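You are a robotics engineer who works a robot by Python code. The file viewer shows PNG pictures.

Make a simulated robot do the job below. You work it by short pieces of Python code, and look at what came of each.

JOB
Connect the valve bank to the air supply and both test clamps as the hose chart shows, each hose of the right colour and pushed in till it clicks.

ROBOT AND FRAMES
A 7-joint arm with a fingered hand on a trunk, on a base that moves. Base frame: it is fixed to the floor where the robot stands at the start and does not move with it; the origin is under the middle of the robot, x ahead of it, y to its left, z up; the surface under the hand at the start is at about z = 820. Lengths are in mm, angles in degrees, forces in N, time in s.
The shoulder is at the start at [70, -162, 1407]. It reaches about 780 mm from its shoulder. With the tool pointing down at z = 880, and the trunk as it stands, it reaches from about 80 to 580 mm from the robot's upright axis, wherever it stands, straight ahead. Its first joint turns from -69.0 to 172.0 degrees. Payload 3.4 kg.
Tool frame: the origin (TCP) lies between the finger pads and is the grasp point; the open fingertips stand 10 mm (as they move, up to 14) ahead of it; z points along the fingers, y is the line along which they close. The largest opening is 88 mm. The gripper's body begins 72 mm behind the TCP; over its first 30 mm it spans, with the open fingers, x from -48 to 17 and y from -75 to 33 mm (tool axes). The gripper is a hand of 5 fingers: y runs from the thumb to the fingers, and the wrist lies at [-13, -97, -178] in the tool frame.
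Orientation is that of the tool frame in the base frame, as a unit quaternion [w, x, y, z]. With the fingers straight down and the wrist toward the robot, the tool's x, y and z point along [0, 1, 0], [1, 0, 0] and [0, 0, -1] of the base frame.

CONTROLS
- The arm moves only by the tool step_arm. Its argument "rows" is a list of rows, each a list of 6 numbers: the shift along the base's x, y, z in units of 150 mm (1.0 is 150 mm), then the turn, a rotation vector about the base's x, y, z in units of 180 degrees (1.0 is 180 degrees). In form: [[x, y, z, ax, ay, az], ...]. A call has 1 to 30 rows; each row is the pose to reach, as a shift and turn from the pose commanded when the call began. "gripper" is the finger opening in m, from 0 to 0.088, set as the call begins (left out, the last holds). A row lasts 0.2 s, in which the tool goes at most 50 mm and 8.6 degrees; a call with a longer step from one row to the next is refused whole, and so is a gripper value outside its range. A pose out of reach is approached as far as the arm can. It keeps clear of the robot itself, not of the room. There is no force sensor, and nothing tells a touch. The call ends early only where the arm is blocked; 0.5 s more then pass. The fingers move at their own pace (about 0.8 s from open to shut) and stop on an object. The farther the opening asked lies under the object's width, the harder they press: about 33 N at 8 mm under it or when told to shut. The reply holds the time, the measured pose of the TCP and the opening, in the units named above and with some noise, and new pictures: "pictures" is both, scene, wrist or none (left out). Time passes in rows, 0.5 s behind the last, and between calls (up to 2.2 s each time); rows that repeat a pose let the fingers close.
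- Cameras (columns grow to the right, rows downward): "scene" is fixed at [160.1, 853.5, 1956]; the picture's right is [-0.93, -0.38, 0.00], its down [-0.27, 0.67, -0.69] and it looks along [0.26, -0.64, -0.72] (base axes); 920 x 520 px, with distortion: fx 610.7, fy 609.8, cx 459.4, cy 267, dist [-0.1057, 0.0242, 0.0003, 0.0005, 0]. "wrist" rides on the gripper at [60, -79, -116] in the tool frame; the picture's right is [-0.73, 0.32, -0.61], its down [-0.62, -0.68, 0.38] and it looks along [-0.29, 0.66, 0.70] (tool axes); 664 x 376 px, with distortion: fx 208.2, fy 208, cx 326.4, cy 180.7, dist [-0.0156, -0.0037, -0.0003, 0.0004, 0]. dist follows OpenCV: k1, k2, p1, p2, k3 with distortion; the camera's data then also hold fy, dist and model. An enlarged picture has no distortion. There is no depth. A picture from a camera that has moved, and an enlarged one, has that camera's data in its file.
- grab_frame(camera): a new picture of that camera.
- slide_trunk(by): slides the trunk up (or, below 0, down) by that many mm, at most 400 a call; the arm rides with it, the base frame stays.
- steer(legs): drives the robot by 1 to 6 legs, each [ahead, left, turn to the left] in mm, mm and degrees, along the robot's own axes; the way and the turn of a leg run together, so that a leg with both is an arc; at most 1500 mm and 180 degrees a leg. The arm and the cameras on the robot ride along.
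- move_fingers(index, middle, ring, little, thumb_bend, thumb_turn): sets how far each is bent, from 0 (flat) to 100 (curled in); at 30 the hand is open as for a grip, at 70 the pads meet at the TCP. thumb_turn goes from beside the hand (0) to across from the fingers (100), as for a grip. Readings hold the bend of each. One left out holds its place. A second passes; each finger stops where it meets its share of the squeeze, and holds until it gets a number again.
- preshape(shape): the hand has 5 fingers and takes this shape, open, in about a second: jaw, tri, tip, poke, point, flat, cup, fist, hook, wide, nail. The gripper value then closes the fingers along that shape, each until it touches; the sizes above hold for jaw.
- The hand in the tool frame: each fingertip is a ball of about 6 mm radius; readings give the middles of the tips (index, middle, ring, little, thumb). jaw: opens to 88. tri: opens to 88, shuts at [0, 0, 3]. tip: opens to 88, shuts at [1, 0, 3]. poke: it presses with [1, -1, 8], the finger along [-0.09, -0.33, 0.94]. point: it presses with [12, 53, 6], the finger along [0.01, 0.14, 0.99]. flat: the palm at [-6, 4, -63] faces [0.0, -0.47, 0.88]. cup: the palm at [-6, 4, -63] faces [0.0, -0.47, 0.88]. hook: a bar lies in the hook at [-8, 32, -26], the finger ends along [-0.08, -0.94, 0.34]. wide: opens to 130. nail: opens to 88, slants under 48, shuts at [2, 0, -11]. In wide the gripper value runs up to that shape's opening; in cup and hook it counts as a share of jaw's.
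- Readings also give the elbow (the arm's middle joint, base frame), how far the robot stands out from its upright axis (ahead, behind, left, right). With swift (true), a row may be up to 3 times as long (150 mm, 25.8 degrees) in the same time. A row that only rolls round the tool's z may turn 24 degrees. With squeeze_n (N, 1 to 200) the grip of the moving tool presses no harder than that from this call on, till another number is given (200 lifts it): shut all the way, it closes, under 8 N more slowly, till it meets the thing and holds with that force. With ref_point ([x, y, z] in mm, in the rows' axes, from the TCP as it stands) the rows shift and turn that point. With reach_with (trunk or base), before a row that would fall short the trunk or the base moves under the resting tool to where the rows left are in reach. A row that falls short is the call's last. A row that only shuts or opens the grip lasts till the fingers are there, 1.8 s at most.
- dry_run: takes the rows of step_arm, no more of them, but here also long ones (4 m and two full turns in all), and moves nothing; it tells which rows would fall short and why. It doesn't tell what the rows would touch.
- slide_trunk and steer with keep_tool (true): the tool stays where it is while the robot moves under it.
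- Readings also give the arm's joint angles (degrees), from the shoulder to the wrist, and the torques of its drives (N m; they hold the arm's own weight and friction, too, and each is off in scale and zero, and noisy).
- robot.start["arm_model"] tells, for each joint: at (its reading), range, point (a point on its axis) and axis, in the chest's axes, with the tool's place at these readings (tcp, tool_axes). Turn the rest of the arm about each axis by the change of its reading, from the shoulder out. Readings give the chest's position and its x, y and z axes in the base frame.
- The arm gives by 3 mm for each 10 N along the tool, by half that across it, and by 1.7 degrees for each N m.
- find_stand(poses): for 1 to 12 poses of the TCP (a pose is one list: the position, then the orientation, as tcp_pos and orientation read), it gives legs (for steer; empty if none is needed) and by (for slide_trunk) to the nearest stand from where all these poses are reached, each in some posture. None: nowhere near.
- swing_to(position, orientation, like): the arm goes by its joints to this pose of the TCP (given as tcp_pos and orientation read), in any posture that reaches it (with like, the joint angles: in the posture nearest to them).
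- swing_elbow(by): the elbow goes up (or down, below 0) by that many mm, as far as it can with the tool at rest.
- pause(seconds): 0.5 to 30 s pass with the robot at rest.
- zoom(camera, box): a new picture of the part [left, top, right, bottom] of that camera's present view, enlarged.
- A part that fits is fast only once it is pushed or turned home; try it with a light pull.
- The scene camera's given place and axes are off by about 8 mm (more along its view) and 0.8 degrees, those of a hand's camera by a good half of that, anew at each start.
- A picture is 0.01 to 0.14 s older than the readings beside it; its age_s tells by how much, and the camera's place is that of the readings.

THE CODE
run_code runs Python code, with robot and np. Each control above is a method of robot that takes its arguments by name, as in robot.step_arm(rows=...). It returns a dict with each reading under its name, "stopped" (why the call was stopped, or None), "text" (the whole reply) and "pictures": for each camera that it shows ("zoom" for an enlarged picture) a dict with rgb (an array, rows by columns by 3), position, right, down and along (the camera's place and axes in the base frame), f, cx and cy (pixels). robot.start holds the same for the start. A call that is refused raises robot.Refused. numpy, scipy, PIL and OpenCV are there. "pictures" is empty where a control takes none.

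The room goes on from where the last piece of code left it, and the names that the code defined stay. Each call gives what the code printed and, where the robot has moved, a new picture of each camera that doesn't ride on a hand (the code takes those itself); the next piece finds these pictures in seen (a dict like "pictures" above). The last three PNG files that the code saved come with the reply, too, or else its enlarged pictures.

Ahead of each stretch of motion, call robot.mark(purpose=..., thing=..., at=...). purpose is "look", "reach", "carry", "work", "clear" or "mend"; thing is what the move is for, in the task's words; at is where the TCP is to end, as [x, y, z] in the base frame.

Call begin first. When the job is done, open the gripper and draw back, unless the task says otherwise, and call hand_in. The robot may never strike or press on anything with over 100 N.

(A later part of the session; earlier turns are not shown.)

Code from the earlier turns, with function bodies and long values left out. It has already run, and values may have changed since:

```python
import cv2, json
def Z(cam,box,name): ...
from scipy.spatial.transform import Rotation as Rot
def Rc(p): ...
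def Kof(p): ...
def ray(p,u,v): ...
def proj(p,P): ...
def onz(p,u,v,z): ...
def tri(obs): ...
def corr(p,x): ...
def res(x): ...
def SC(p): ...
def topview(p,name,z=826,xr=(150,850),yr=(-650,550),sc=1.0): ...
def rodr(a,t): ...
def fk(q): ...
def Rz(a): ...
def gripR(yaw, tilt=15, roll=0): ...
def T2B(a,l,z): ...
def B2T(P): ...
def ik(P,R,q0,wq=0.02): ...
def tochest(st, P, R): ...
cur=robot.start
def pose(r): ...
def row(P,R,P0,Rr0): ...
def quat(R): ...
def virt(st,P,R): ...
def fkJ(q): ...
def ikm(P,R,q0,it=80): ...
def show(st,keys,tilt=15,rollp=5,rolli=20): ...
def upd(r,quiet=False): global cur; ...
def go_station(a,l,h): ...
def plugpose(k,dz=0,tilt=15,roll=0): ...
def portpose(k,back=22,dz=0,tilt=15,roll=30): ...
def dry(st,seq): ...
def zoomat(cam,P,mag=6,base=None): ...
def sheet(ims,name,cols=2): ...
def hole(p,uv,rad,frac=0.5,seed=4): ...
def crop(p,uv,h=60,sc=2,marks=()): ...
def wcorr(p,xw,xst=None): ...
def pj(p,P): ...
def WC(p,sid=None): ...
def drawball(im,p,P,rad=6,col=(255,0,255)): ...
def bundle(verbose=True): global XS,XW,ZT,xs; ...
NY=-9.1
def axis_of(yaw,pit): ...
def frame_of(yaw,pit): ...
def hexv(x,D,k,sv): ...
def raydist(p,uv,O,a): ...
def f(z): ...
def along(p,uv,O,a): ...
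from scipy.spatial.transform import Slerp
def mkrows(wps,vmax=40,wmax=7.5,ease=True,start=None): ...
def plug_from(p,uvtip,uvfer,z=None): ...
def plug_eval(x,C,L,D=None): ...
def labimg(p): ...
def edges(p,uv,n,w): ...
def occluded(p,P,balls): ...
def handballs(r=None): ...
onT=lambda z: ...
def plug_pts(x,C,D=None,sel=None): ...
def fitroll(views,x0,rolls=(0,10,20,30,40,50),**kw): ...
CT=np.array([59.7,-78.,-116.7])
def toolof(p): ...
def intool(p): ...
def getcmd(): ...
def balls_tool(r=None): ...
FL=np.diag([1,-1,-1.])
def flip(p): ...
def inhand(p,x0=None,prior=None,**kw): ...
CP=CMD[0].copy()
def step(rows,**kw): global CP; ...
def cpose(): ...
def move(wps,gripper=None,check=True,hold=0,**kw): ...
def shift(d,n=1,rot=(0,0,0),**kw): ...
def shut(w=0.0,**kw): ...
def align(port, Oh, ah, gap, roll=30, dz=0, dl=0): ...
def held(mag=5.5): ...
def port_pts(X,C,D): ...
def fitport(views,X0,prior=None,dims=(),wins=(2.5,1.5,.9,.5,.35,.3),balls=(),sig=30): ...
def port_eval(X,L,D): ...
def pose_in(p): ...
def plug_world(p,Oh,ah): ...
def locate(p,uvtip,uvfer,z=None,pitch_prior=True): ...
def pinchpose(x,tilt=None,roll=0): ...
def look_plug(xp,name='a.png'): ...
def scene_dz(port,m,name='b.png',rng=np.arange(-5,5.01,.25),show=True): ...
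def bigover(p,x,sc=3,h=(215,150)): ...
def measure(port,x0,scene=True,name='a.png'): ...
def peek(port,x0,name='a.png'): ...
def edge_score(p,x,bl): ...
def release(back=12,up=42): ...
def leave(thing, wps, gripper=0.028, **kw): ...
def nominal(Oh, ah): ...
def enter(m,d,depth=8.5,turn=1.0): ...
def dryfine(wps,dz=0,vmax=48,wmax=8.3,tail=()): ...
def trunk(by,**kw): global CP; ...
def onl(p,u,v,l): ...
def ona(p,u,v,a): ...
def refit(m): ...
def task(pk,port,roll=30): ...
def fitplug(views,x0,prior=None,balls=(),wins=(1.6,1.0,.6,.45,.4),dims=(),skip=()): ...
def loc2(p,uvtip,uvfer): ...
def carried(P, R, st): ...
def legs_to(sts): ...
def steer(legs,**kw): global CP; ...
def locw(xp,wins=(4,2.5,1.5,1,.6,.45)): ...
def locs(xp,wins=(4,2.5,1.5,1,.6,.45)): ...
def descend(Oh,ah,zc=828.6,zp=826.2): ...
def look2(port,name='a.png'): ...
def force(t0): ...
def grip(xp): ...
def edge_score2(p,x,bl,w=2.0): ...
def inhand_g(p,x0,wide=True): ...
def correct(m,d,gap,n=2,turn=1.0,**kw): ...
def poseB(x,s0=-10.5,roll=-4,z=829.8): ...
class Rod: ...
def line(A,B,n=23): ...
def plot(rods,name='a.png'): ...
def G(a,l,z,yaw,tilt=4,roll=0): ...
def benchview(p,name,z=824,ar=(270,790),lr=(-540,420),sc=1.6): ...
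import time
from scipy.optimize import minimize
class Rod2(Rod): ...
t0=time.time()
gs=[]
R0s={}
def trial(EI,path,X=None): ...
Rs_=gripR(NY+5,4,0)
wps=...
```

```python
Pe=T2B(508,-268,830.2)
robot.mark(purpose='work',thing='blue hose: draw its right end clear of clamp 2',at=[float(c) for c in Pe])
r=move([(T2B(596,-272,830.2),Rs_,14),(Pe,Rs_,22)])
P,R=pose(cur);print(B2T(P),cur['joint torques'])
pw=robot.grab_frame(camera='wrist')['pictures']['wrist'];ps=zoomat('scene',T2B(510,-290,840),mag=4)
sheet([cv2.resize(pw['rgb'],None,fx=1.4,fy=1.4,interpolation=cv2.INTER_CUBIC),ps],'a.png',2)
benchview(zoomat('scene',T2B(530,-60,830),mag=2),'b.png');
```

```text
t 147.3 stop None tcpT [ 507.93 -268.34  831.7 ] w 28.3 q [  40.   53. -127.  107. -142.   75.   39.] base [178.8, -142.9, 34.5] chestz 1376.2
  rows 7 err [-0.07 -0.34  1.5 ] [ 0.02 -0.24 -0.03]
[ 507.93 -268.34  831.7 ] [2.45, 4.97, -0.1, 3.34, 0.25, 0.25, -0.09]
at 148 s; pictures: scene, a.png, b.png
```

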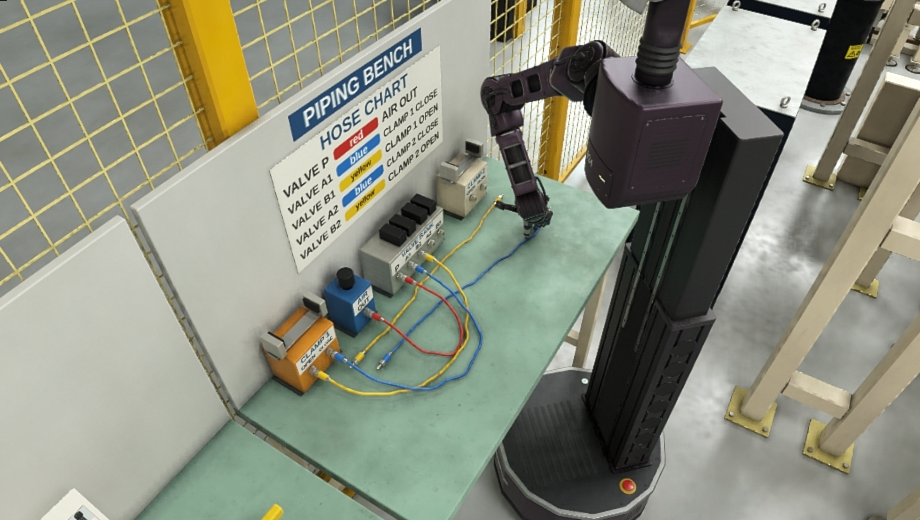

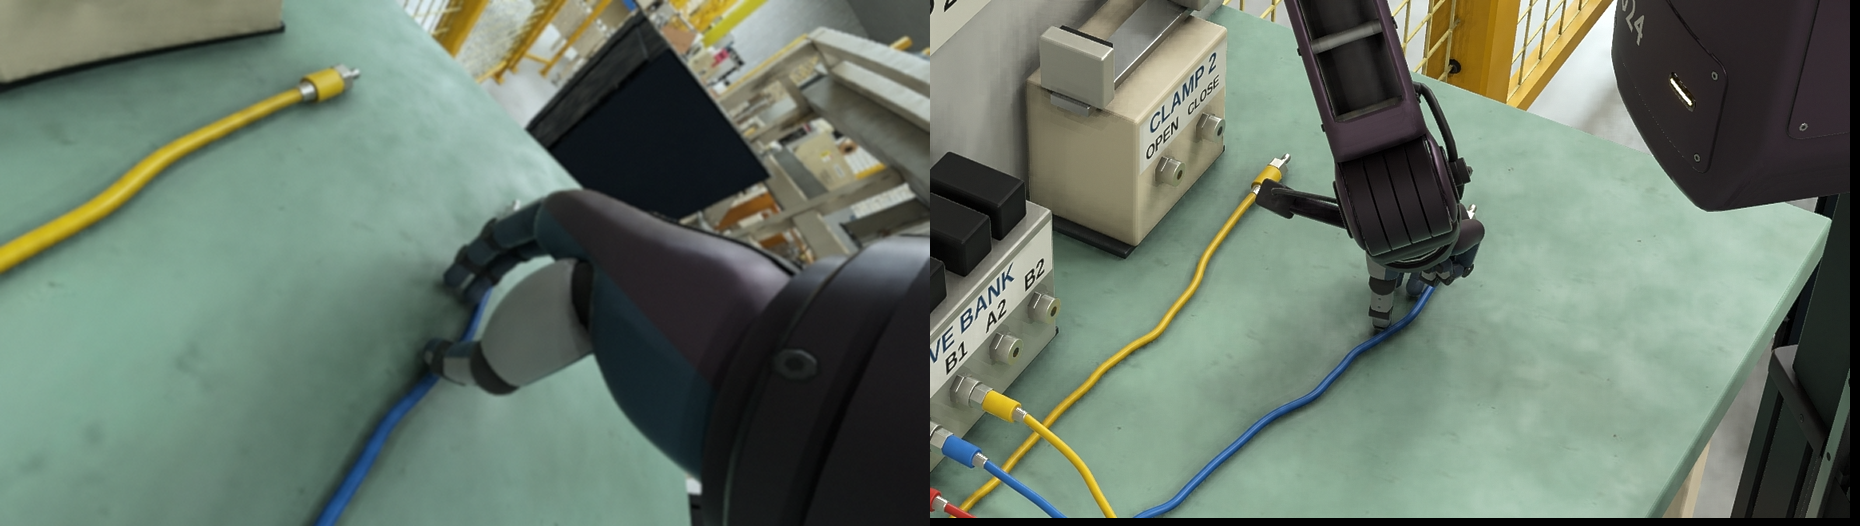

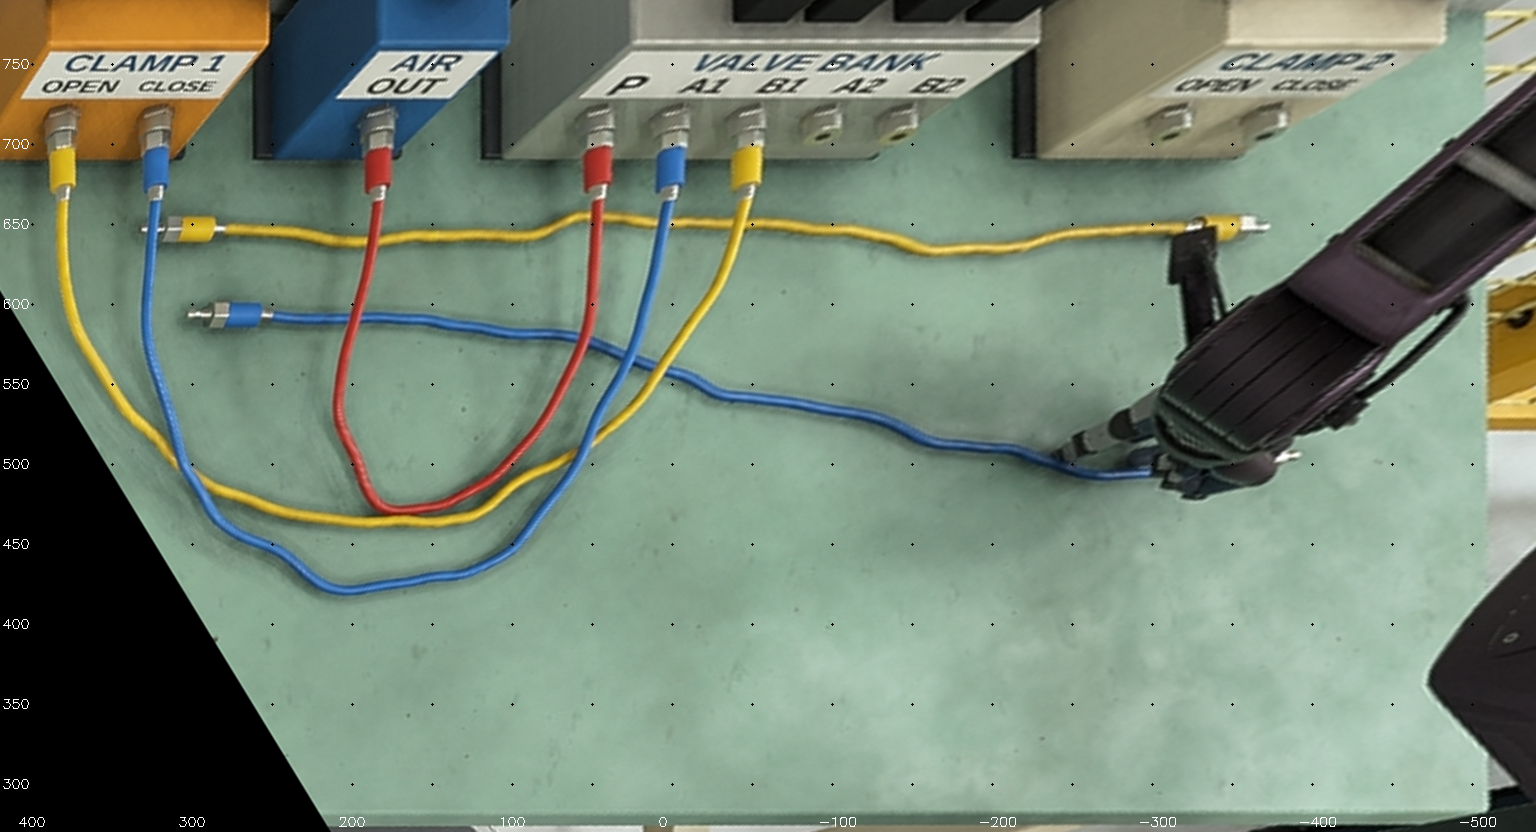

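```python
t0=time.time();R0s={}
obs_={200:-1,150:-3,60:-12,0:-29,-60:-45,-150:-78,-250:-97,-360:-90}
print(obs_)
for EI,wp in ((1.2e6,120),(3e6,120),(3e6,300),(6e6,300)):
    r=Rod2(line((593,290,0),(591,-373,0)),EI=EI,wp=wp);r.sweep([(618,-272),(560,-270),(508,-268)],offs=((0,20),(-6,-20)));X1=r.X.copy();r.relax();R0s[EI,wp]=(r.X.copy(),r.N.copy())
    print(EI,wp,[int(np.interp(-l,-X1[:,1],X1[:,0])-592) for l in obs_],r.end(0),r.end(1))
print(time.time()-t0)
```

```text
{200: -1, 150: -3, 60: -12, 0: -29, -60: -45, -150: -78, -250: -97, -360: -90}
1200000.0 120 [0, 0, 1, 0, -8, -45, -94, -95] [593. 275.  -0.  90.] [ 492. -340.   -0.  -93.]
3000000.0 120 [1, 2, 1, -5, -20, -56, -94, -103] [593. 275.  -0.  91.] [ 486. -342.   -0. -100.]
3000000.0 300 [1, 2, 0, -7, -21, -57, -94, -97] [593. 274.  -0.  91.] [ 492. -344.   -0.  -95.]
6000000.0 300 [2, 2, -3, -14, -30, -63, -94, -103] [593. 275.  -0.  92.] [ 487. -345.   -0.  -99.]
6.602661371231079
at 148 s; pictures: none, as the robot has not moved
```

```python
t0=time.time();R0s={}
PAR=((4e6,600,0.7),(1.2e7,400,0.7),(3e6,200,0.2))
for EI,wp,mu in PAR:
    r=Rod2(line((593,290,0),(591,-373,0)),EI=EI,wp=wp,mu=mu);r.sweep([(618,-272),(560,-270),(508,-268)],offs=((0,20),(-6,-20)));X1=r.X.copy();r.relax();R0s[EI,wp,mu]=(r.X.copy(),r.N.copy())
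    print(EI,wp,mu,[int(np.interp(-l,-X1[:,1],X1[:,0])-592) for l in obs_],r.end(0),r.end(1))
def trial(par,path,X=None):
    X0,N0=R0s[par] if X is None else X
    r=Rod2(X0,EI=par[0],wp=par[1],mu=par[2]);r.h=663/22;r.N=N0.copy();g=[(r.X.copy(),(210,210,210))];s=''
    for i,p in enumerate(path):
        r.drive(1,[p+(r.end(1)[3],)]);v=200-200*i//(len(path)-1);g.append((r.X.copy(),(v,v,255)));s+=str(r.end(0)[[0,1,3]])
    print(par,s);return g,r
gs=[]
for path in ([(490,-500,50,-80),(440,-700,80,-80),(520,-560,70,-35),(590,-410,60,-5),(635,-313,50,0)],
             [(480,-500,50,-80),(400,-690,80,-60),(420,-560,70,-10),(520,-400,60,0),(635,-313,50,0)]):
  for par in PAR:
    g,r=trial(par,path);gs.append(g)
plot(gs);print(time.time()-t0)
```

```text
4000000.0 600 0.7 [1, 1, -6, -17, -34, -67, -97, -86] [593. 273.  -1.  91.] [ 501. -347.   -1.  -87.]
12000000.0 400 0.7 [1, -1, -12, -24, -40, -67, -94, -106] [594. 275.  -0.  89.] [ 486. -346.   -0. -100.]
3000000.0 200 0.2 [2, 0, -8, -19, -35, -64, -94, -112] [594. 275.  -0.  90.] [ 480. -344.   -0. -103.]
(4000000.0, 600, 0.7) [571. 125.  80.][533. -83.  79.][534. -80.  82.][538. -75.  46.][537. -74.  36.]
(12000000.0, 400, 0.7) [568. 124.  78.][521. -82.  78.][533. -54.  48.][534. -46.  31.][527. -28.  25.]
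(3000000.0, 200, 0.2) [574. 119.  78.][531. -89.  78.][550. -30.  53.][551. -10.  35.][498.  64.  46.]
(4000000.0, 600, 0.7) [570. 123.  79.][520. -86.  74.][520. -86.  75.][523. -83.  42.][521. -80.  23.]
(12000000.0, 400, 0.7) [567. 122.  77.][499. -88.  70.][500. -86.  47.][498. -79.  21.][450.  -3.  41.]
(3000000.0, 200, 0.2) [573. 118.  78.][523. -99.  69.][528. -90.  44.][519. -60.  20.][381.  78.  65.]
23.832085847854614
at 148 s; pictures: a.png
```

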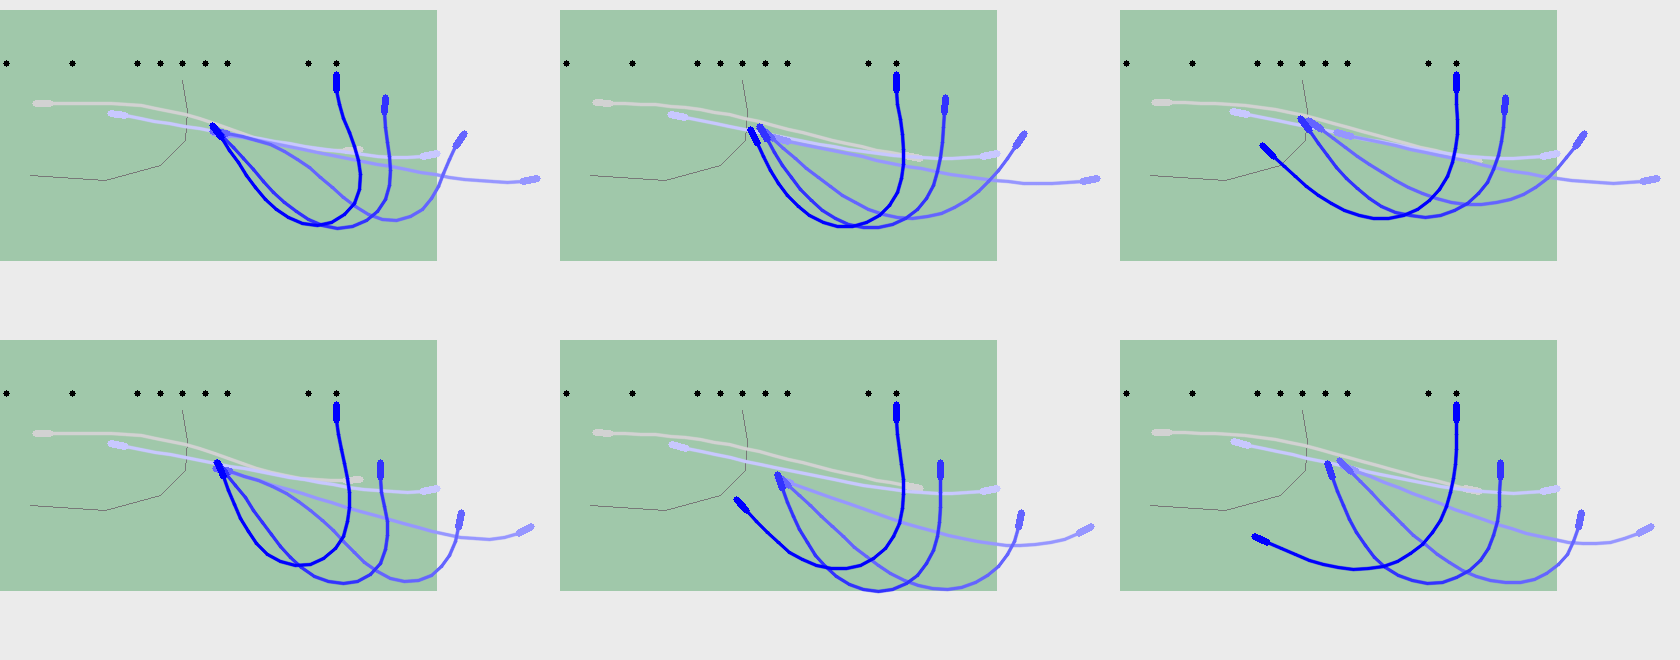

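```python
xp=np.r_[T2B(503,-364,826.8),-82+NY,0,0];WANT=np.array([10.5,-0.7,3.6])
Pg,Rg=pinchpose(xp)
wps=[(T2B(513,-268,838),Rs_,10),(T2B(514,-276,858),gripR(NY-5,4,0),22),(Pg+[0,0,26],Rg)]
robot.mark(purpose='reach',thing='right plug of the blue hose',at=[float(c) for c in Pg])
r=move(wps)
pw=zoomat('wrist',xp[:3],mag=4);ps=zoomat('scene',xp[:3],mag=6)
sheet([cv2.resize(pw['rgb'],None,fx=1.4,fy=1.4,interpolation=cv2.INTER_CUBIC),ps],'a.png',2)
print(pj(WC(pw),xp[:3])*1.4,pj(WC(pw),xp[:3]+axis_of(xp[3],0)*23)*1.4)
```

```text
t 151.2 stop None tcpT [ 499.63 -354.34  854.4 ] w 28.1 q [  29.   77. -111.   93.  -76.   39.   34.] base [178.8, -142.9, 34.5] chestz 1376.9
  rows 14 err [-1.18 -0.86 -1.26] [-0.05 -0.2  -0.03]
[476.79 276.55] [341.2  186.58]
at 151 s; pictures: scene, a.png
```

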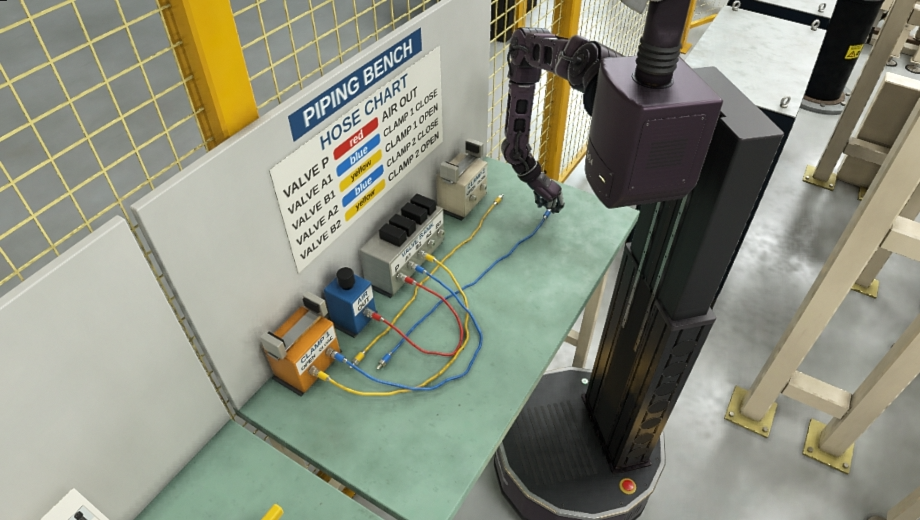

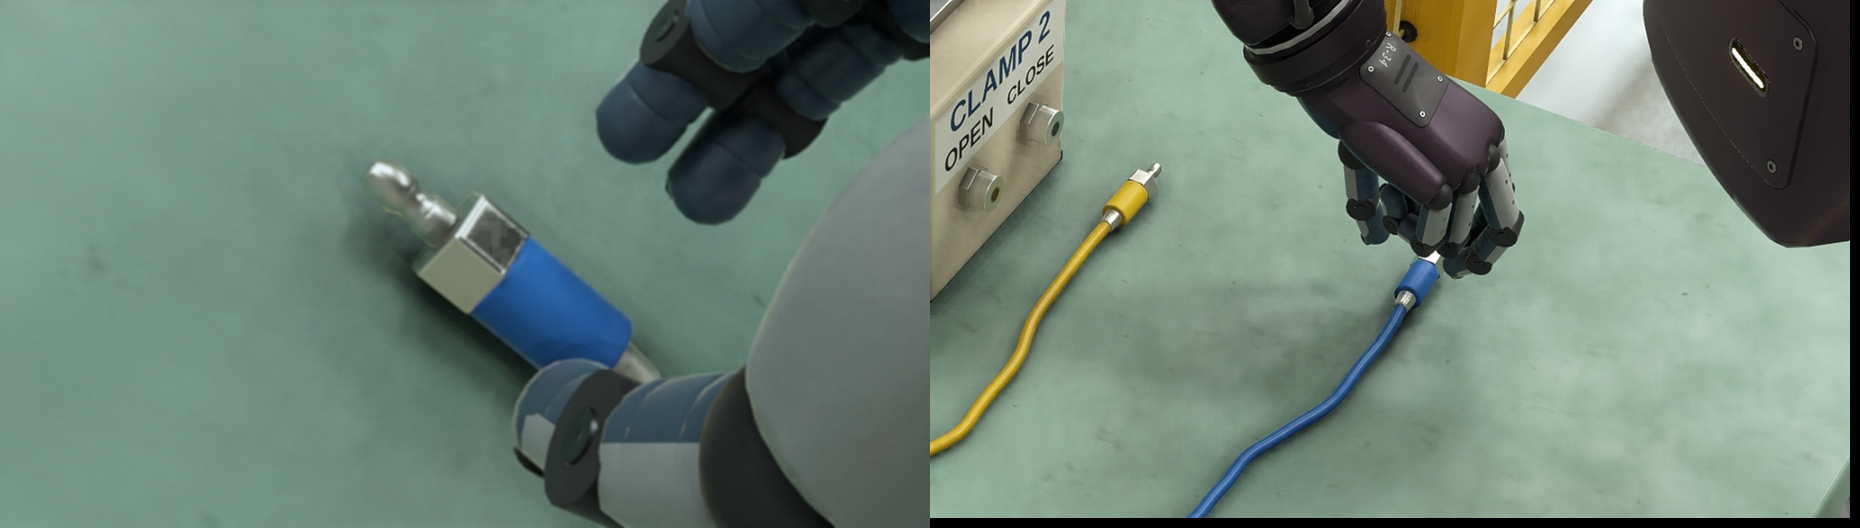

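```python
o=locw(xp);xp=o[0].copy();print('bench yaw',xp[3]-NY)
o,Oh,ah=look_plug(xp)
```

```text
wrist [ 500.66 -362.59  827.18] [-96.66   0.08   2.44] cost 23.3
bench yaw -87.55570871207189
in tool: origin [ 6.84  2.96 30.03] tip [29.67  5.02 31.94] yaw/pitch/roll [-5.14 -4.75  0.89] cost 18.6 sd [0.13 0.17 0.3  0.26 0.39 0.63]
  world [ 499.76 -362.2   825.25] axis [-0.11 -0.99 -0.01] by cmd [ 499.24 -362.73  826.17]
at 151 s; pictures: a.png
```

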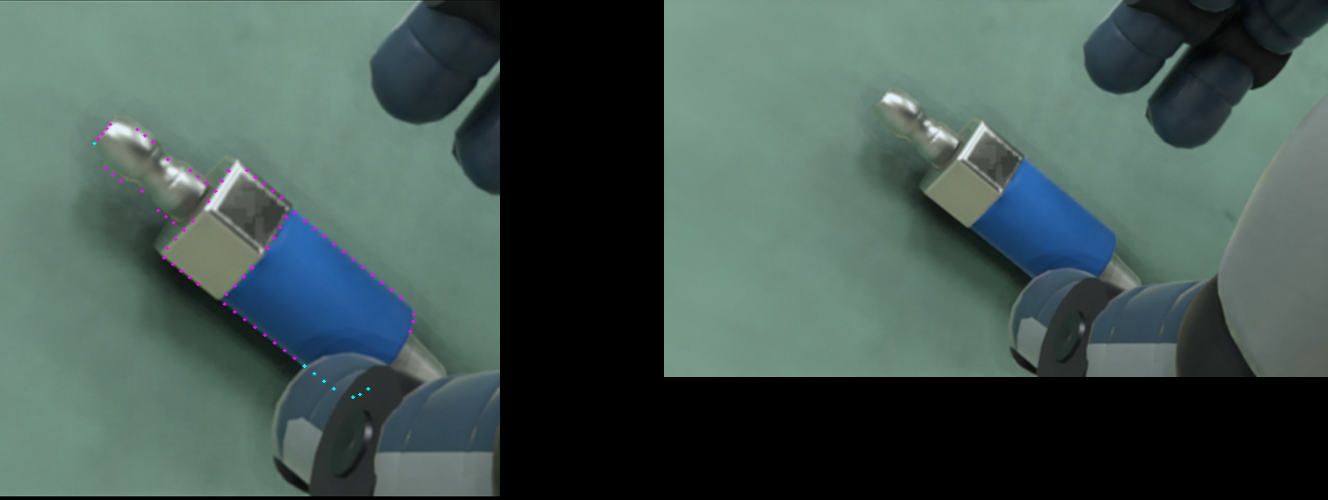

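```python
def descend2(Oh,ah,zc=829.5,zp=826.8,dyaw=0):
    P,R=pose(cur);los=R@(Oh-CT);los/=np.linalg.norm(los);v=R@Oh;zt=(CP[2]+P[2])/2
    v=v+los*(zp-(zt+v[2]))/los[2];a=R@ah
    dy=(np.degrees(np.arctan2(a[1],a[0])-np.arctan2(R[1,0],R[0,0]))+180)%360-180+dyaw
    d=v-Rz(dy)@R@WANT;d[2]=zc-CP[2];print('down by',B2T(d),'turn',round(dy,1))
    rows=[list(np.r_[d[:2]*f,d[2]*g]/150)+[0,0,dy*f/180] for f,g in((.7,.4),(1,.8),(1,1))]
    r=step(rows);print(r['joint torques']);return r
descend2(Oh,ah)
P,R=pose(cur);pw=held();at=FL@R.T@axis_of(xp[3],0)
o,Oh,ah=inhand(pw,np.r_[FL@WANT,np.degrees(np.arctan2(at[1],at[0])),np.degrees(np.arcsin(at[2])),xp[5]]);sheet(o[4]+[pw],'a.png',2)
```

```text
down by [ -2.12   1.16 -26.16] turn -5.1
t 152.1 stop None tcpT [ 498.13 -351.95  830.5 ] w 28.6 q [  28.   72. -113.   85.  -64.   36.   28.] base [178.8, -142.9, 34.5] chestz 1377.4
[1.08, 9.45, 0.43, 0.6, -0.04, -0.04, -0.07]
in tool: origin [11.72 -2.12  2.65] tip [34.7  -2.28  3.52] yaw/pitch/roll [ 0.39 -2.16 -0.29] cost 5.7 sd [0.17 0.2  0.32 0.23 0.36 0.58]
at 152 s; pictures: scene, a.png
```

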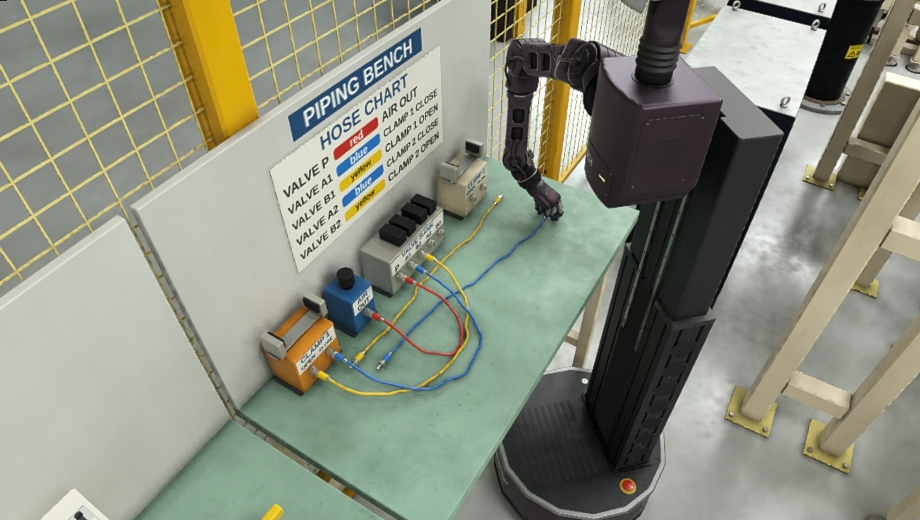

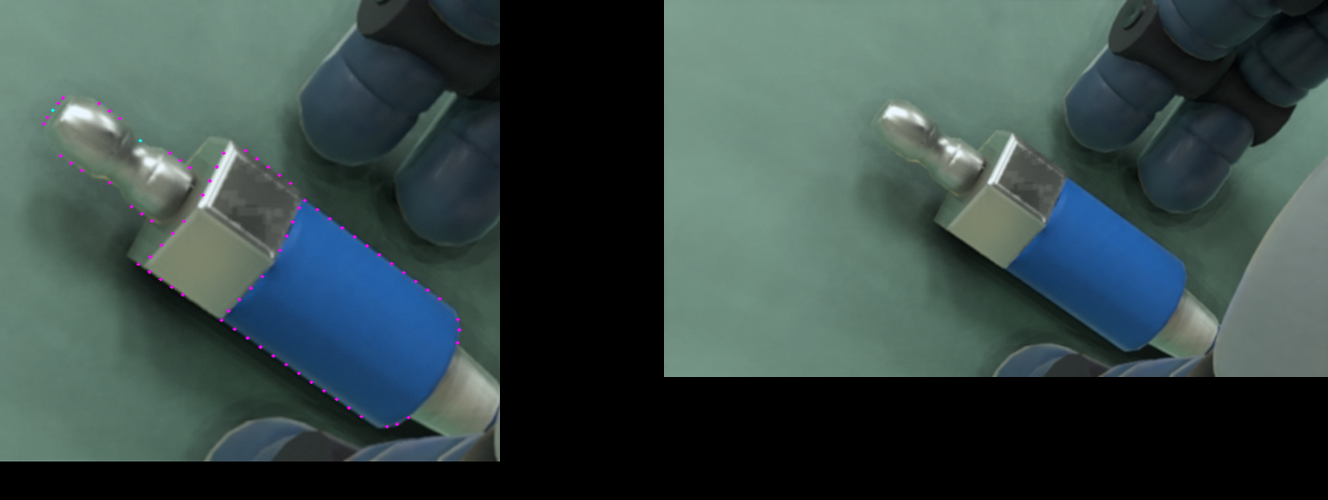

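```python
o,Oh,ah=grip(xp)
```

```text
t 153.2 stop None tcpT [ 496.34 -352.74  829.9 ] w 9.4 q [  28.   72. -113.   85.  -64.   36.   27.] base [178.8, -142.9, 34.5] chestz 1377.8
[66.0, 68.0, 95.0, 96.0, 64.0, 100.0] [[7.0, 8.7, 4.1], [-6.8, 8.4, 3.5], [-21.1, -5.1, -45.4], [-31.1, -6.9, -52.1], [-0.2, -14.8, 2.9]]
in hand: origin [11.29 -2.99  3.25] tip [34.27 -3.08  4.26] yaw/pitch/roll [ 0.24 -2.52  3.04] score 3.72 at pinch [ 0.   -2.94  2.76] tips z [4.1 3.5 2.9]
at 153 s; pictures: scene, a.png
```

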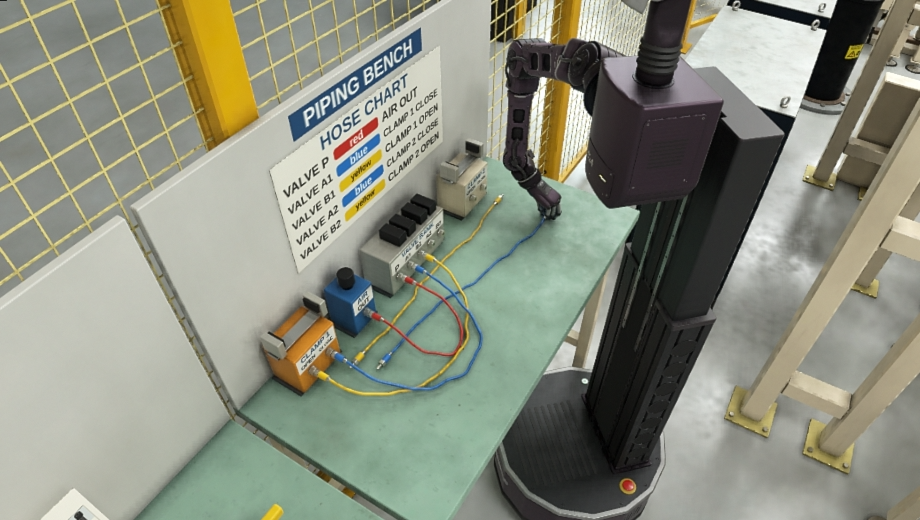

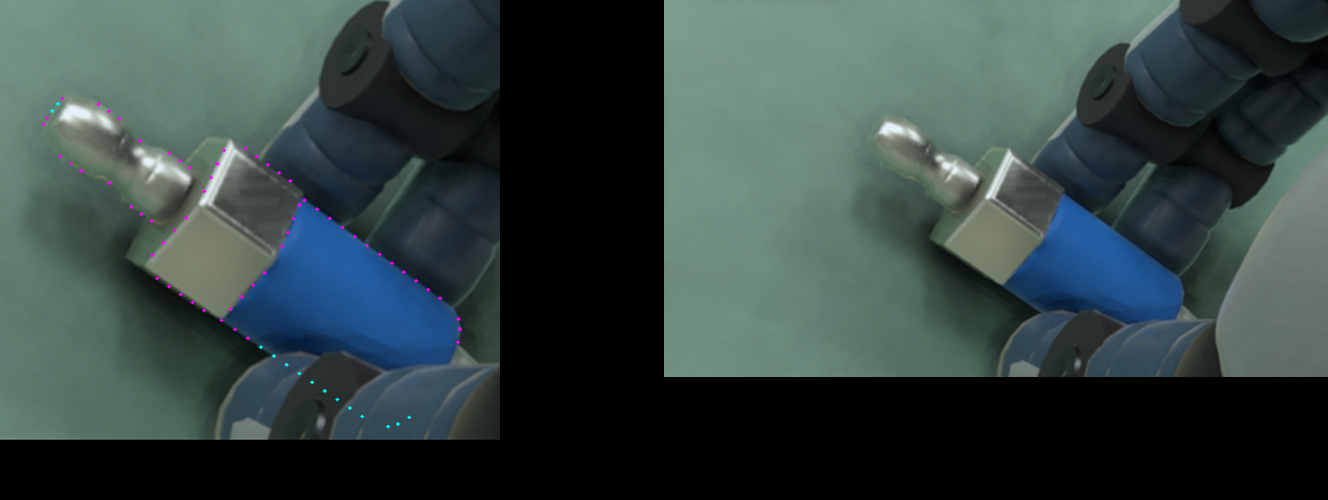

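```python
P0,Rn=cpose();Pa,Ra=align('C2C',Oh,ah,8,roll=30,dl=-1,dz=-1);print(B2T(Pa))
def W(a,l,z,yaw,roll=0,v=None,tilt=4):
    w=(T2B(a,l,z),gripR(yaw+NY,tilt,roll));return w+((v,) if v else ())
for end in ((450,-730,900,-80,10),(450,-730,900,-60,15),(430,-730,930,-80,20),(420,-720,980,-80,20),(470,-720,950,-70,20),(400,-730,900,-70,20),(400,-750,920,-60,25),(450,-750,920,-50,25)):
    wps=[(P0+[0,0,18],Rn,14),W(505,-480,865,-87,3),W(495,-600,880,(end[3]-87)/2,end[4]*.6),W(*end)]
    back=[W(450,-600,900,-20,28),W(520,-420,890,0,30),(Pa,Ra)]
    print(end,dryfine(wps),'|',dryfine(wps+back))
```

```text
[ 630.85 -318.39  875.45]
(450, -730, 900, -80, 10) would fall short: row 11, 12 (row 11: the arm is stretched; short by 25.0 mm and 1.0 degrees; the last pose is in reach with the trunk moved by -100.0 mm; with reach_with /12 | would fall short: row 10, 11, 12, 13, 14 (row 10: the arm is stretched; short by 42.0 mm and 1.0 degrees; another posture of the arm reaches the last pose; with reach_wit /30
(450, -730, 900, -60, 15) would fall short: row 12 (row 12: the arm is stretched; short by 29.0 mm and 3.0 degrees; the last pose is in reach with the trunk moved by -50.0 mm; with reach_with the  /12 | would fall short: row 11, 12, 13, 14 (row 11: the arm is stretched; short by 7.0 mm and 1.0 degrees; another posture of the arm reaches the last pose; with reach_with the /28
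(430, -730, 930, -80, 20) would fall short: row 13 (row 13: the arm is stretched; short by 27.0 mm and 1.0 degrees; the last pose is in reach with the trunk moved by -50.0 mm; with reach_with the  /13 | would fall short: row 11, 12, 13 (row 11: the arm is stretched; short by 19.0 mm and 1.0 degrees; another posture of the arm reaches the last pose; with reach_with the ro /30
(420, -720, 980, -80, 20) every row is in reach /13 | would fall short: row 19, 20, 21, 22, 23, 24, 25, 26, 27, 28, 29, 30 (row 19: joint 1, 7 at its end (1 is at the shoulder); short by 20.0 mm and 6.0 degrees; another post /30
(470, -720, 950, -70, 20) every row is in reach /12 | would fall short: row 19, 20, 21, 22, 23, 24, 25, 26, 27, 28, 29, 30 (row 19: joint 1, 7 at its end (1 is at the shoulder); short by 6.0 mm and 2.0 degrees; another postu /30
(400, -730, 900, -70, 20) would fall short: row 13 (row 13: the arm is stretched; short by 37.0 mm and 2.0 degrees; the last pose is in reach with the trunk moved by -50.0 mm; with reach_with the  /13 | would fall short: row 12, 13, 14, 15 (row 12: the arm is stretched; short by 22.0 mm and 2.0 degrees; another posture of the arm reaches the last pose; with reach_with th /30
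(400, -750, 920, -60, 25) would fall short: row 12, 13 (row 12: the arm is stretched; short by 14.0 mm and 1.0 degrees; the last pose is in reach with the trunk moved by -100.0 mm; with reach_with /13 | would fall short: row 12, 13, 14, 15, 19, 20, 21, 22, 23, 24, 25, 26, 27, 28, 29 (row 12: the arm is stretched; short by 22.0 mm and 2.0 degrees; another posture of the a /29
(450, -750, 920, -50, 25) would fall short: row 12, 13 (row 12: the arm is stretched; short by 11.0 mm and 1.0 degrees; the last pose is in reach with the trunk moved by -100.0 mm; with reach_with /13 | would fall short: row 12, 13, 14, 17, 18, 19, 20, 21, 22, 23, 24, 25, 26, 27 (row 12: the arm is stretched; short by 33.0 mm and 4.0 degrees; another posture of the arm r /27
at 153 s; pictures: scene
```

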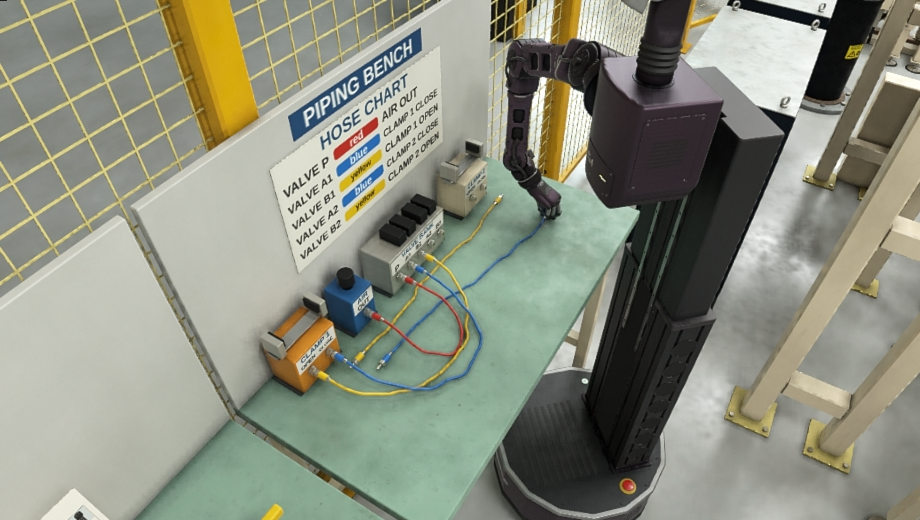

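```python
def dryw(wps,n=1):
    P0,Rn=cpose();rows=[[float(c) for c in row(w[0],w[1],P0,Rn)] for w in wps]
    return robot.dry_run(rows=rows)['text'].split('\n')[0]
print(robot.dry_run(rows=[[0,0,.1,0,0,0]])['text'])
ok=[]
for (a,l,z) in ((450,-700,960),(420,-720,980),(470,-720,960),(440,-710,1020),(500,-720,960),(400,-690,1050)):
  for yaw in (-85,-60,-35):
    for roll in (0,15,30):
        wps=[(P0+[0,0,18],Rn,14),W(505,-480,875,(-87*3+yaw)/4,roll*.5),W((505+a)/2,-600,(875+z)/2,(yaw-87)/2,roll),W(a,l,z,yaw,roll)]
        back=[W(470,-590,920,min(yaw/3,-10),30),W(530,-420,890,0,30),(Pa,Ra)]
        t=dryw(wps+back)
        if 'every row' in t: ok.append((a,l,z,yaw,roll))
print(ok)
```

```text
every row is in reach
fingertips at the last pose, as now bent (base frame): [[427.0, -434.0, 841.0], [428.0, -419.0, 841.0], [444.0, -403.0, 889.0], [447.0, -393.0, 894.0], [452.0, -429.0, 841.0]]
[(400, -690, 1050, -35, 0)]
at 153 s; pictures: scene
```

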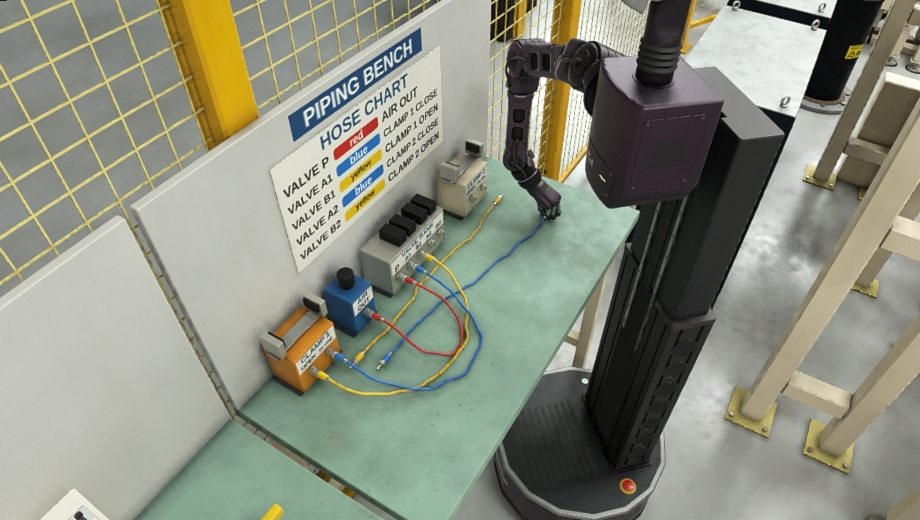

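```python
def track(wps,st=None,show_=True):
    q=np.array(cur['joint angles'],float);H=np.array(cur['chest axes']).T;C=np.array(cur['chest position'])
    Pp,Rp=cpose()
    for w in wps:
        sl=Slerp([0,1],Rot.from_matrix([Rp,w[1]]))
        for u in np.linspace(0,1,9)[1:]:
            P=Pp+(w[0]-Pp)*u;R=sl(u).as_matrix()
            q,e,el=ikm(H.T@(P-C),H.T@R,q,it=14)
        Pp,Rp=w[0],w[1]
        if show_: print('  ',B2T(w[0]).round(),q.round(),round(e,1),'elbow',B2T(H@el+C).round())
    return q
for (a,l,z,yaw,roll) in ((420,-720,980,-85,15),(420,-720,980,-60,0),(420,-720,980,-35,0),(400,-690,1050,-35,0),(420,-720,980,-35,30)):
    wps=[(P0+[0,0,18],Rn,14),W(505,-480,875,(-87*3+yaw)/4,roll*.5),W((505+a)/2,-600,(875+z)/2,(yaw-87)/2,roll),W(a,l,z,yaw,roll)]
    back=[W(470,-590,920,min(yaw/3,-10),30),W(530,-420,890,0,30),(Pa,Ra)]
    print((a,l,z,yaw,roll),dryw(wps+back)[:260]);track(wps+back)
```

```text
(420, -720, 980, -85, 15) would fall short: row 5, 6, 7 (row 5: joint 7 at its end (1 is at the shoulder); short by 35.0 mm and 13.0 degrees; another posture of the arm reaches the last pose; with reach_with the robot looks for a place from which the rows are in reach)
   [ 499. -352.  847.] [  3.  76. -79.  89. -75.  45.  32.] 0.0 elbow [ 569. -384. 1278.]
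   [ 505. -480.  875.] [-17.  84. -77.  82. -49.  28.  -2.] 0.0 elbow [ 562. -407. 1321.]
   [ 462. -600.  927.] [-32.  85. -91.  74.  30.  27. -81.] 0.0 elbow [ 550. -420. 1333.]
   [ 420. -720.  980.] [-51.  68. -97.  35.  47.  56. -88.] 0.0 elbow [ 471. -456. 1292.]
   [ 470. -590.  920.] [ -36.   81.  -95.   76.   93.   35. -172.] 78.9 elbow [ 531. -430. 1316.]
   [ 530. -420.  890.] [  48.   84. -147.  101.  127.   24. -172.] 315.7 elbow [ 584. -388. 1329.]
   [ 631. -318.  875.] [  29.   86. -105.   98.   45.  -26. -172.] 19.0 elbow [ 584. -388. 1330.]
(420, -720, 980, -60, 0) would fall short: row 5, 6, 7 (row 5: joint 1, 7 at its end (1 is at the shoulder); short by 59.0 mm and 20.0 degrees; another posture of the arm reaches the last pose; with reach_with the robot looks for a place from which the rows are in reach)
   [ 499. -352.  847.] [  3.  76. -79.  89. -75.  45.  32.] 0.0 elbow [ 569. -384. 1278.]
   [ 505. -480.  875.] [-13.  82. -76.  78. -59.  40.   1.] 0.0 elbow [ 562. -404. 1310.]
   [ 462. -600.  927.] [-26.  86. -87.  71. -25.  30. -41.] 0.0 elbow [ 555. -416. 1330.]
   [ 420. -720.  980.] [-42.  78. -95.  52.  21.  32. -94.] 0.0 elbow [ 516. -438. 1310.]
   [ 470. -590.  920.] [ -41.   80.  -90.   74.   92.   36. -172.] 108.4 elbow [ 526. -433. 1316.]
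   [ 530. -420.  890.] [  44.   83. -147.  103.  133.   30. -172.] 328.7 elbow [ 584. -386. 1323.]
   [ 631. -318.  875.] [  29.   86. -105.   98.   45.  -26. -172.] 19.0 elbow [ 584. -388. 1330.]
(420, -720, 980, -35, 0) would fall short: row 5, 6, 7 (row 5: joint 1, 7 at its end (1 is at the shoulder); short by 140.0 mm and 36.0 degrees; another posture of the arm reaches the last pose; with reach_with the robot looks for a place from which the rows are in reach)
   [ 499. -352.  847.] [  3.  76. -79.  89. -75.  45.  32.] 0.0 elbow [ 569. -384. 1278.]
   [ 505. -480.  875.] [-12.  83. -77.  81. -67.  39.   4.] 0.0 elbow [ 563. -404. 1311.]
   [ 462. -600.  927.] [-25.  87. -88.  78. -45.  20. -32.] 0.0 elbow [ 559. -414. 1338.]
   [ 420. -720.  980.] [ -61.   80.  -72.   67.   62.    9. -161.] 0.0 elbow [ 519. -442. 1332.]
   [ 470. -590.  920.] [ -38.   79.  -94.   73.   93.   38. -172.] 136.1 elbow [ 525. -433. 1311.]
   [ 530. -420.  890.] [  48.   85. -147.  101.  126.   24. -172.] 313.3 elbow [ 583. -389. 1331.]
   [ 631. -318.  875.] [  29.   86. -105.   98.   45.  -26. -172.] 19.0 elbow [ 584. -388. 1330.]
(400, -690, 1050, -35, 0) every row is in reach
   [ 499. -352.  847.] [  3.  76. -79.  89. -75.  45.  32.] 0.0 elbow [ 569. -384. 1278.]
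   [ 505. -480.  875.] [-12.  83. -77.  81. -67.  39.   4.] 0.0 elbow [ 563. -404. 1311.]
   [ 452. -600.  962.] [-24.  93. -93.  86. -39.  16. -38.] 0.0 elbow [ 569. -408. 1367.]
   [ 400. -690. 1050.] [  33.  108. -147.   90.  -25.   -4.  -88.] 105.7 elbow [ 519. -439. 1434.]
   [ 470. -590.  920.] [  97.  145. -147.   74.  -89.   33.  -98.] 0.6 elbow [ 317. -481. 1324.]
   [ 530. -420.  890.] [ 110.  147. -147.  102. -134.   51.  -62.] 19.1 elbow [ 320. -467. 1269.]
   [ 631. -318.  875.] [ 141.  147. -147.   99. -145.   77.  -64.] 41.1 elbow [ 384. -406. 1168.]
(420, -720, 980, -35, 30) would fall short: row 3, 5, 6, 7 (row 3: the arm can't take that pose from this posture; short by 100.0 mm and 14.0 degrees; another posture of the arm reaches the last pose; with reach_with the robot looks for a place from which the rows are in reach)
   [ 499. -352.  847.] [  3.  76. -79.  89. -75.  45.  32.] 0.0 elbow [ 569. -384. 1278.]
   [ 505. -480.  875.] [-17.  86. -81.  90. -75.  13.  13.] 0.0 elbow [ 564. -408. 1330.]
   [ 462. -600.  927.] [ -66.   19.   59.   78. -117.   65.  -53.] 4.6 elbow [ 260. -442. 1249.]
   [ 420. -720.  980.] [ -66.   34.   69.   28.  -97.   63. -121.] 5.6 elbow [ 340. -469. 1271.]
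   [ 470. -590.  920.] [ -66.   20.   57.   74. -113.   57. -105.] 2.9 elbow [ 267. -446. 1249.]
   [ 530. -420.  890.] [ -63.   23.   38.  102. -136.   59.  -73.] 0.0 elbow [ 285. -443. 1233.]
   [ 631. -318.  875.] [ -49.   50.   15.   98. -134.   61.  -45.] 0.0 elbow [ 433. -442. 1230.]
at 153 s; pictures: scene
```

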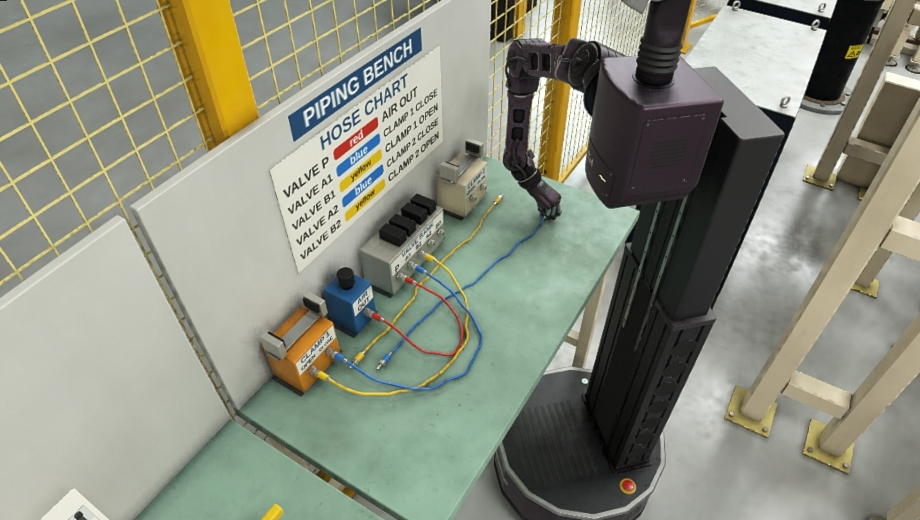

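```python
ok=[]
for (a,l,z) in ((450,-730,920),(470,-750,900),(430,-740,950),(500,-740,920)):
  for yaw in (-70,-50,-30,-10):
    for roll in (0,-12,-24):
        wps=[(P0+[0,0,18],Rn,14),W(505,-480,875,(-87+yaw)/2,roll*.5),W((505+a)/2,-610,(875+z)/2,yaw,roll),W(a,l,z,yaw,roll)]
        back=[W(470,-620,905,min(yaw/3,-5),roll/2),W(520,-430,890,0,12),(Pa,Ra)]
        t=dryw(wps+back)
        if 'every row' in t: ok.append((a,l,z,yaw,roll))
print(ok)
for (a,l,z,yaw,roll) in ((450,-730,920,-50,-12),(450,-730,920,-50,-24),(450,-730,920,-30,-12),(470,-750,900,-70,-24)):
    wps=[(P0+[0,0,18],Rn,14),W(505,-480,875,(-87+yaw)/2,roll*.5),W((505+a)/2,-610,(875+z)/2,yaw,roll),W(a,l,z,yaw,roll)]
    back=[W(470,-620,905,min(yaw/3,-5),roll/2),W(520,-430,890,0,12),(Pa,Ra)]
    print((a,l,z,yaw,roll),dryw(wps+back)[:200]);track(wps+back)
```

```text
[(450, -730, 920, -50, 0), (450, -730, 920, -30, 0), (430, -740, 950, -50, 0), (500, -740, 920, -30, 0)]
(450, -730, 920, -50, -12) would fall short: row 6 (row 6: joint 1, 5 at its end (1 is at the shoulder); short by 60.0 mm and 8.0 degrees; another posture of the arm reaches the last pose; with reach_with the robot looks for a 
   [ 499. -352.  847.] [  3.  76. -79.  89. -75.  45.  32.] 0.0 elbow [ 569. -384. 1278.]
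   [ 505. -480.  875.] [ -8.  80. -77.  79. -74.  48.   5.] 0.0 elbow [ 563. -400. 1300.]
   [ 477. -610.  897.] [-19.  79. -83.  68. -78.  38. -13.] 0.0 elbow [ 547. -412. 1295.]
   [ 450. -730.  920.] [-34.  62. -78.  24. -39.  42. -61.] 0.0 elbow [ 474. -430. 1236.]
   [ 470. -620.  905.] [ -27.   81.  -86.   84. -153.   29.   39.] 0.0 elbow [ 544. -420. 1311.]
   [ 520. -430.  890.] [ -18.   87.  -78.  110. -164.   44.   35.] 15.2 elbow [ 565. -407. 1334.]
   [ 631. -318.  875.] [  -6.   85.  -67.   98. -133.   28.   -2.] 0.0 elbow [ 575. -397. 1327.]
(450, -730, 920, -50, -24) would fall short: row 4, 6 (row 4: the arm is stretched; short by 5.0 mm and 0.0 degrees; another posture of the arm reaches the last pose; with reach_with the robot looks for a place from which the r
   [ 499. -352.  847.] [  3.  76. -79.  89. -75.  45.  32.] 0.0 elbow [ 569. -384. 1278.]
   [ 505. -480.  875.] [ -5.  77. -78.  73. -74.  57.   3.] 0.0 elbow [ 562. -394. 1284.]
   [ 477. -610.  897.] [-12.  73. -84.  59. -82.  56. -13.] 0.0 elbow [ 543. -402. 1264.]
   [ 450. -730.  920.] [-28.  59. -76.  20. -61.  53. -49.] 8.4 elbow [ 475. -416. 1215.]
   [ 470. -620.  905.] [ -23.   80.  -87.   85. -144.   37.   30.] 0.0 elbow [ 544. -417. 1303.]
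   [ 520. -430.  890.] [ -18.   87.  -79.  110. -164.   44.   35.] 15.3 elbow [ 565. -407. 1334.]
   [ 631. -318.  875.] [  -5.   85.  -68.   98. -133.   28.   -2.] 0.0 elbow [ 575. -397. 1327.]
(450, -730, 920, -30, -12) would fall short: row 6 (row 6: joint 1, 5 at its end (1 is at the shoulder); short by 134.0 mm and 15.0 degrees; another posture of the arm reaches the last pose; with reach_with the robot looks for 
   [ 499. -352.  847.] [  3.  76. -79.  89. -75.  45.  32.] 0.0 elbow [ 569. -384. 1278.]
   [ 505. -480.  875.] [ -7.  81. -78.  84. -87.  47.  10.] 0.0 elbow [ 564. -400. 1302.]
   [ 477. -610.  897.] [ -19.   80.  -86.   79. -117.   35.   13.] 0.0 elbow [ 549. -413. 1302.]
   [ 450. -730.  920.] [-33.  71. -88.  51. -74.  15. -30.] 0.0 elbow [ 504. -432. 1271.]
   [ 470. -620.  905.] [ -29.   81.  -85.   85. -163.   33.   44.] 0.0 elbow [ 540. -422. 1309.]
   [ 520. -430.  890.] [ -19.   87.  -77.  110. -164.   44.   35.] 15.1 elbow [ 565. -407. 1334.]
   [ 631. -318.  875.] [  -6.   85.  -67.   98. -133.   28.   -2.] 0.0 elbow [ 575. -397. 1327.]
(470, -750, 900, -70, -24) would fall short: row 4, 5, 6 (row 4: the arm is stretched; short by 142.0 mm and 0.0 degrees; another posture of the arm reaches the last pose; with reach_with the robot looks for a place from which 
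   [ 499. -352.  847.] [  3.  76. -79.  89. -75.  45.  32.] 0.0 elbow [ 569. -384. 1278.]
   [ 505. -480.  875.] [ -6.  76. -76.  67. -62.  60.  -2.] 0.0 elbow [ 559. -395. 1278.]
   [ 487. -610.  887.] [ -8.  53. -80.   7. -59.  79. -42.] 4.0 elbow [ 500. -362. 1170.]
   [ 470. -750.  900.] [-25.  55. -56.   7. -69.  75. -50.] 88.2 elbow [ 474. -400. 1192.]
   [ 470. -620.  905.] [ 170.   34.    7.    2.  -19.   81. -172.] 1032.0 elbow [ 491. -294. 1634.]
   [ 520. -430.  890.] [ 170.   11.  -13.    2.  -39.   81. -172.] 1224.7 elbow [ 416. -201. 1682.]
   [ 631. -318.  875.] [ 170.    8.    3.    2.  -23.   81. -172.] 1220.0 elbow [ 409. -195. 1684.]
at 153 s; pictures: scene
```

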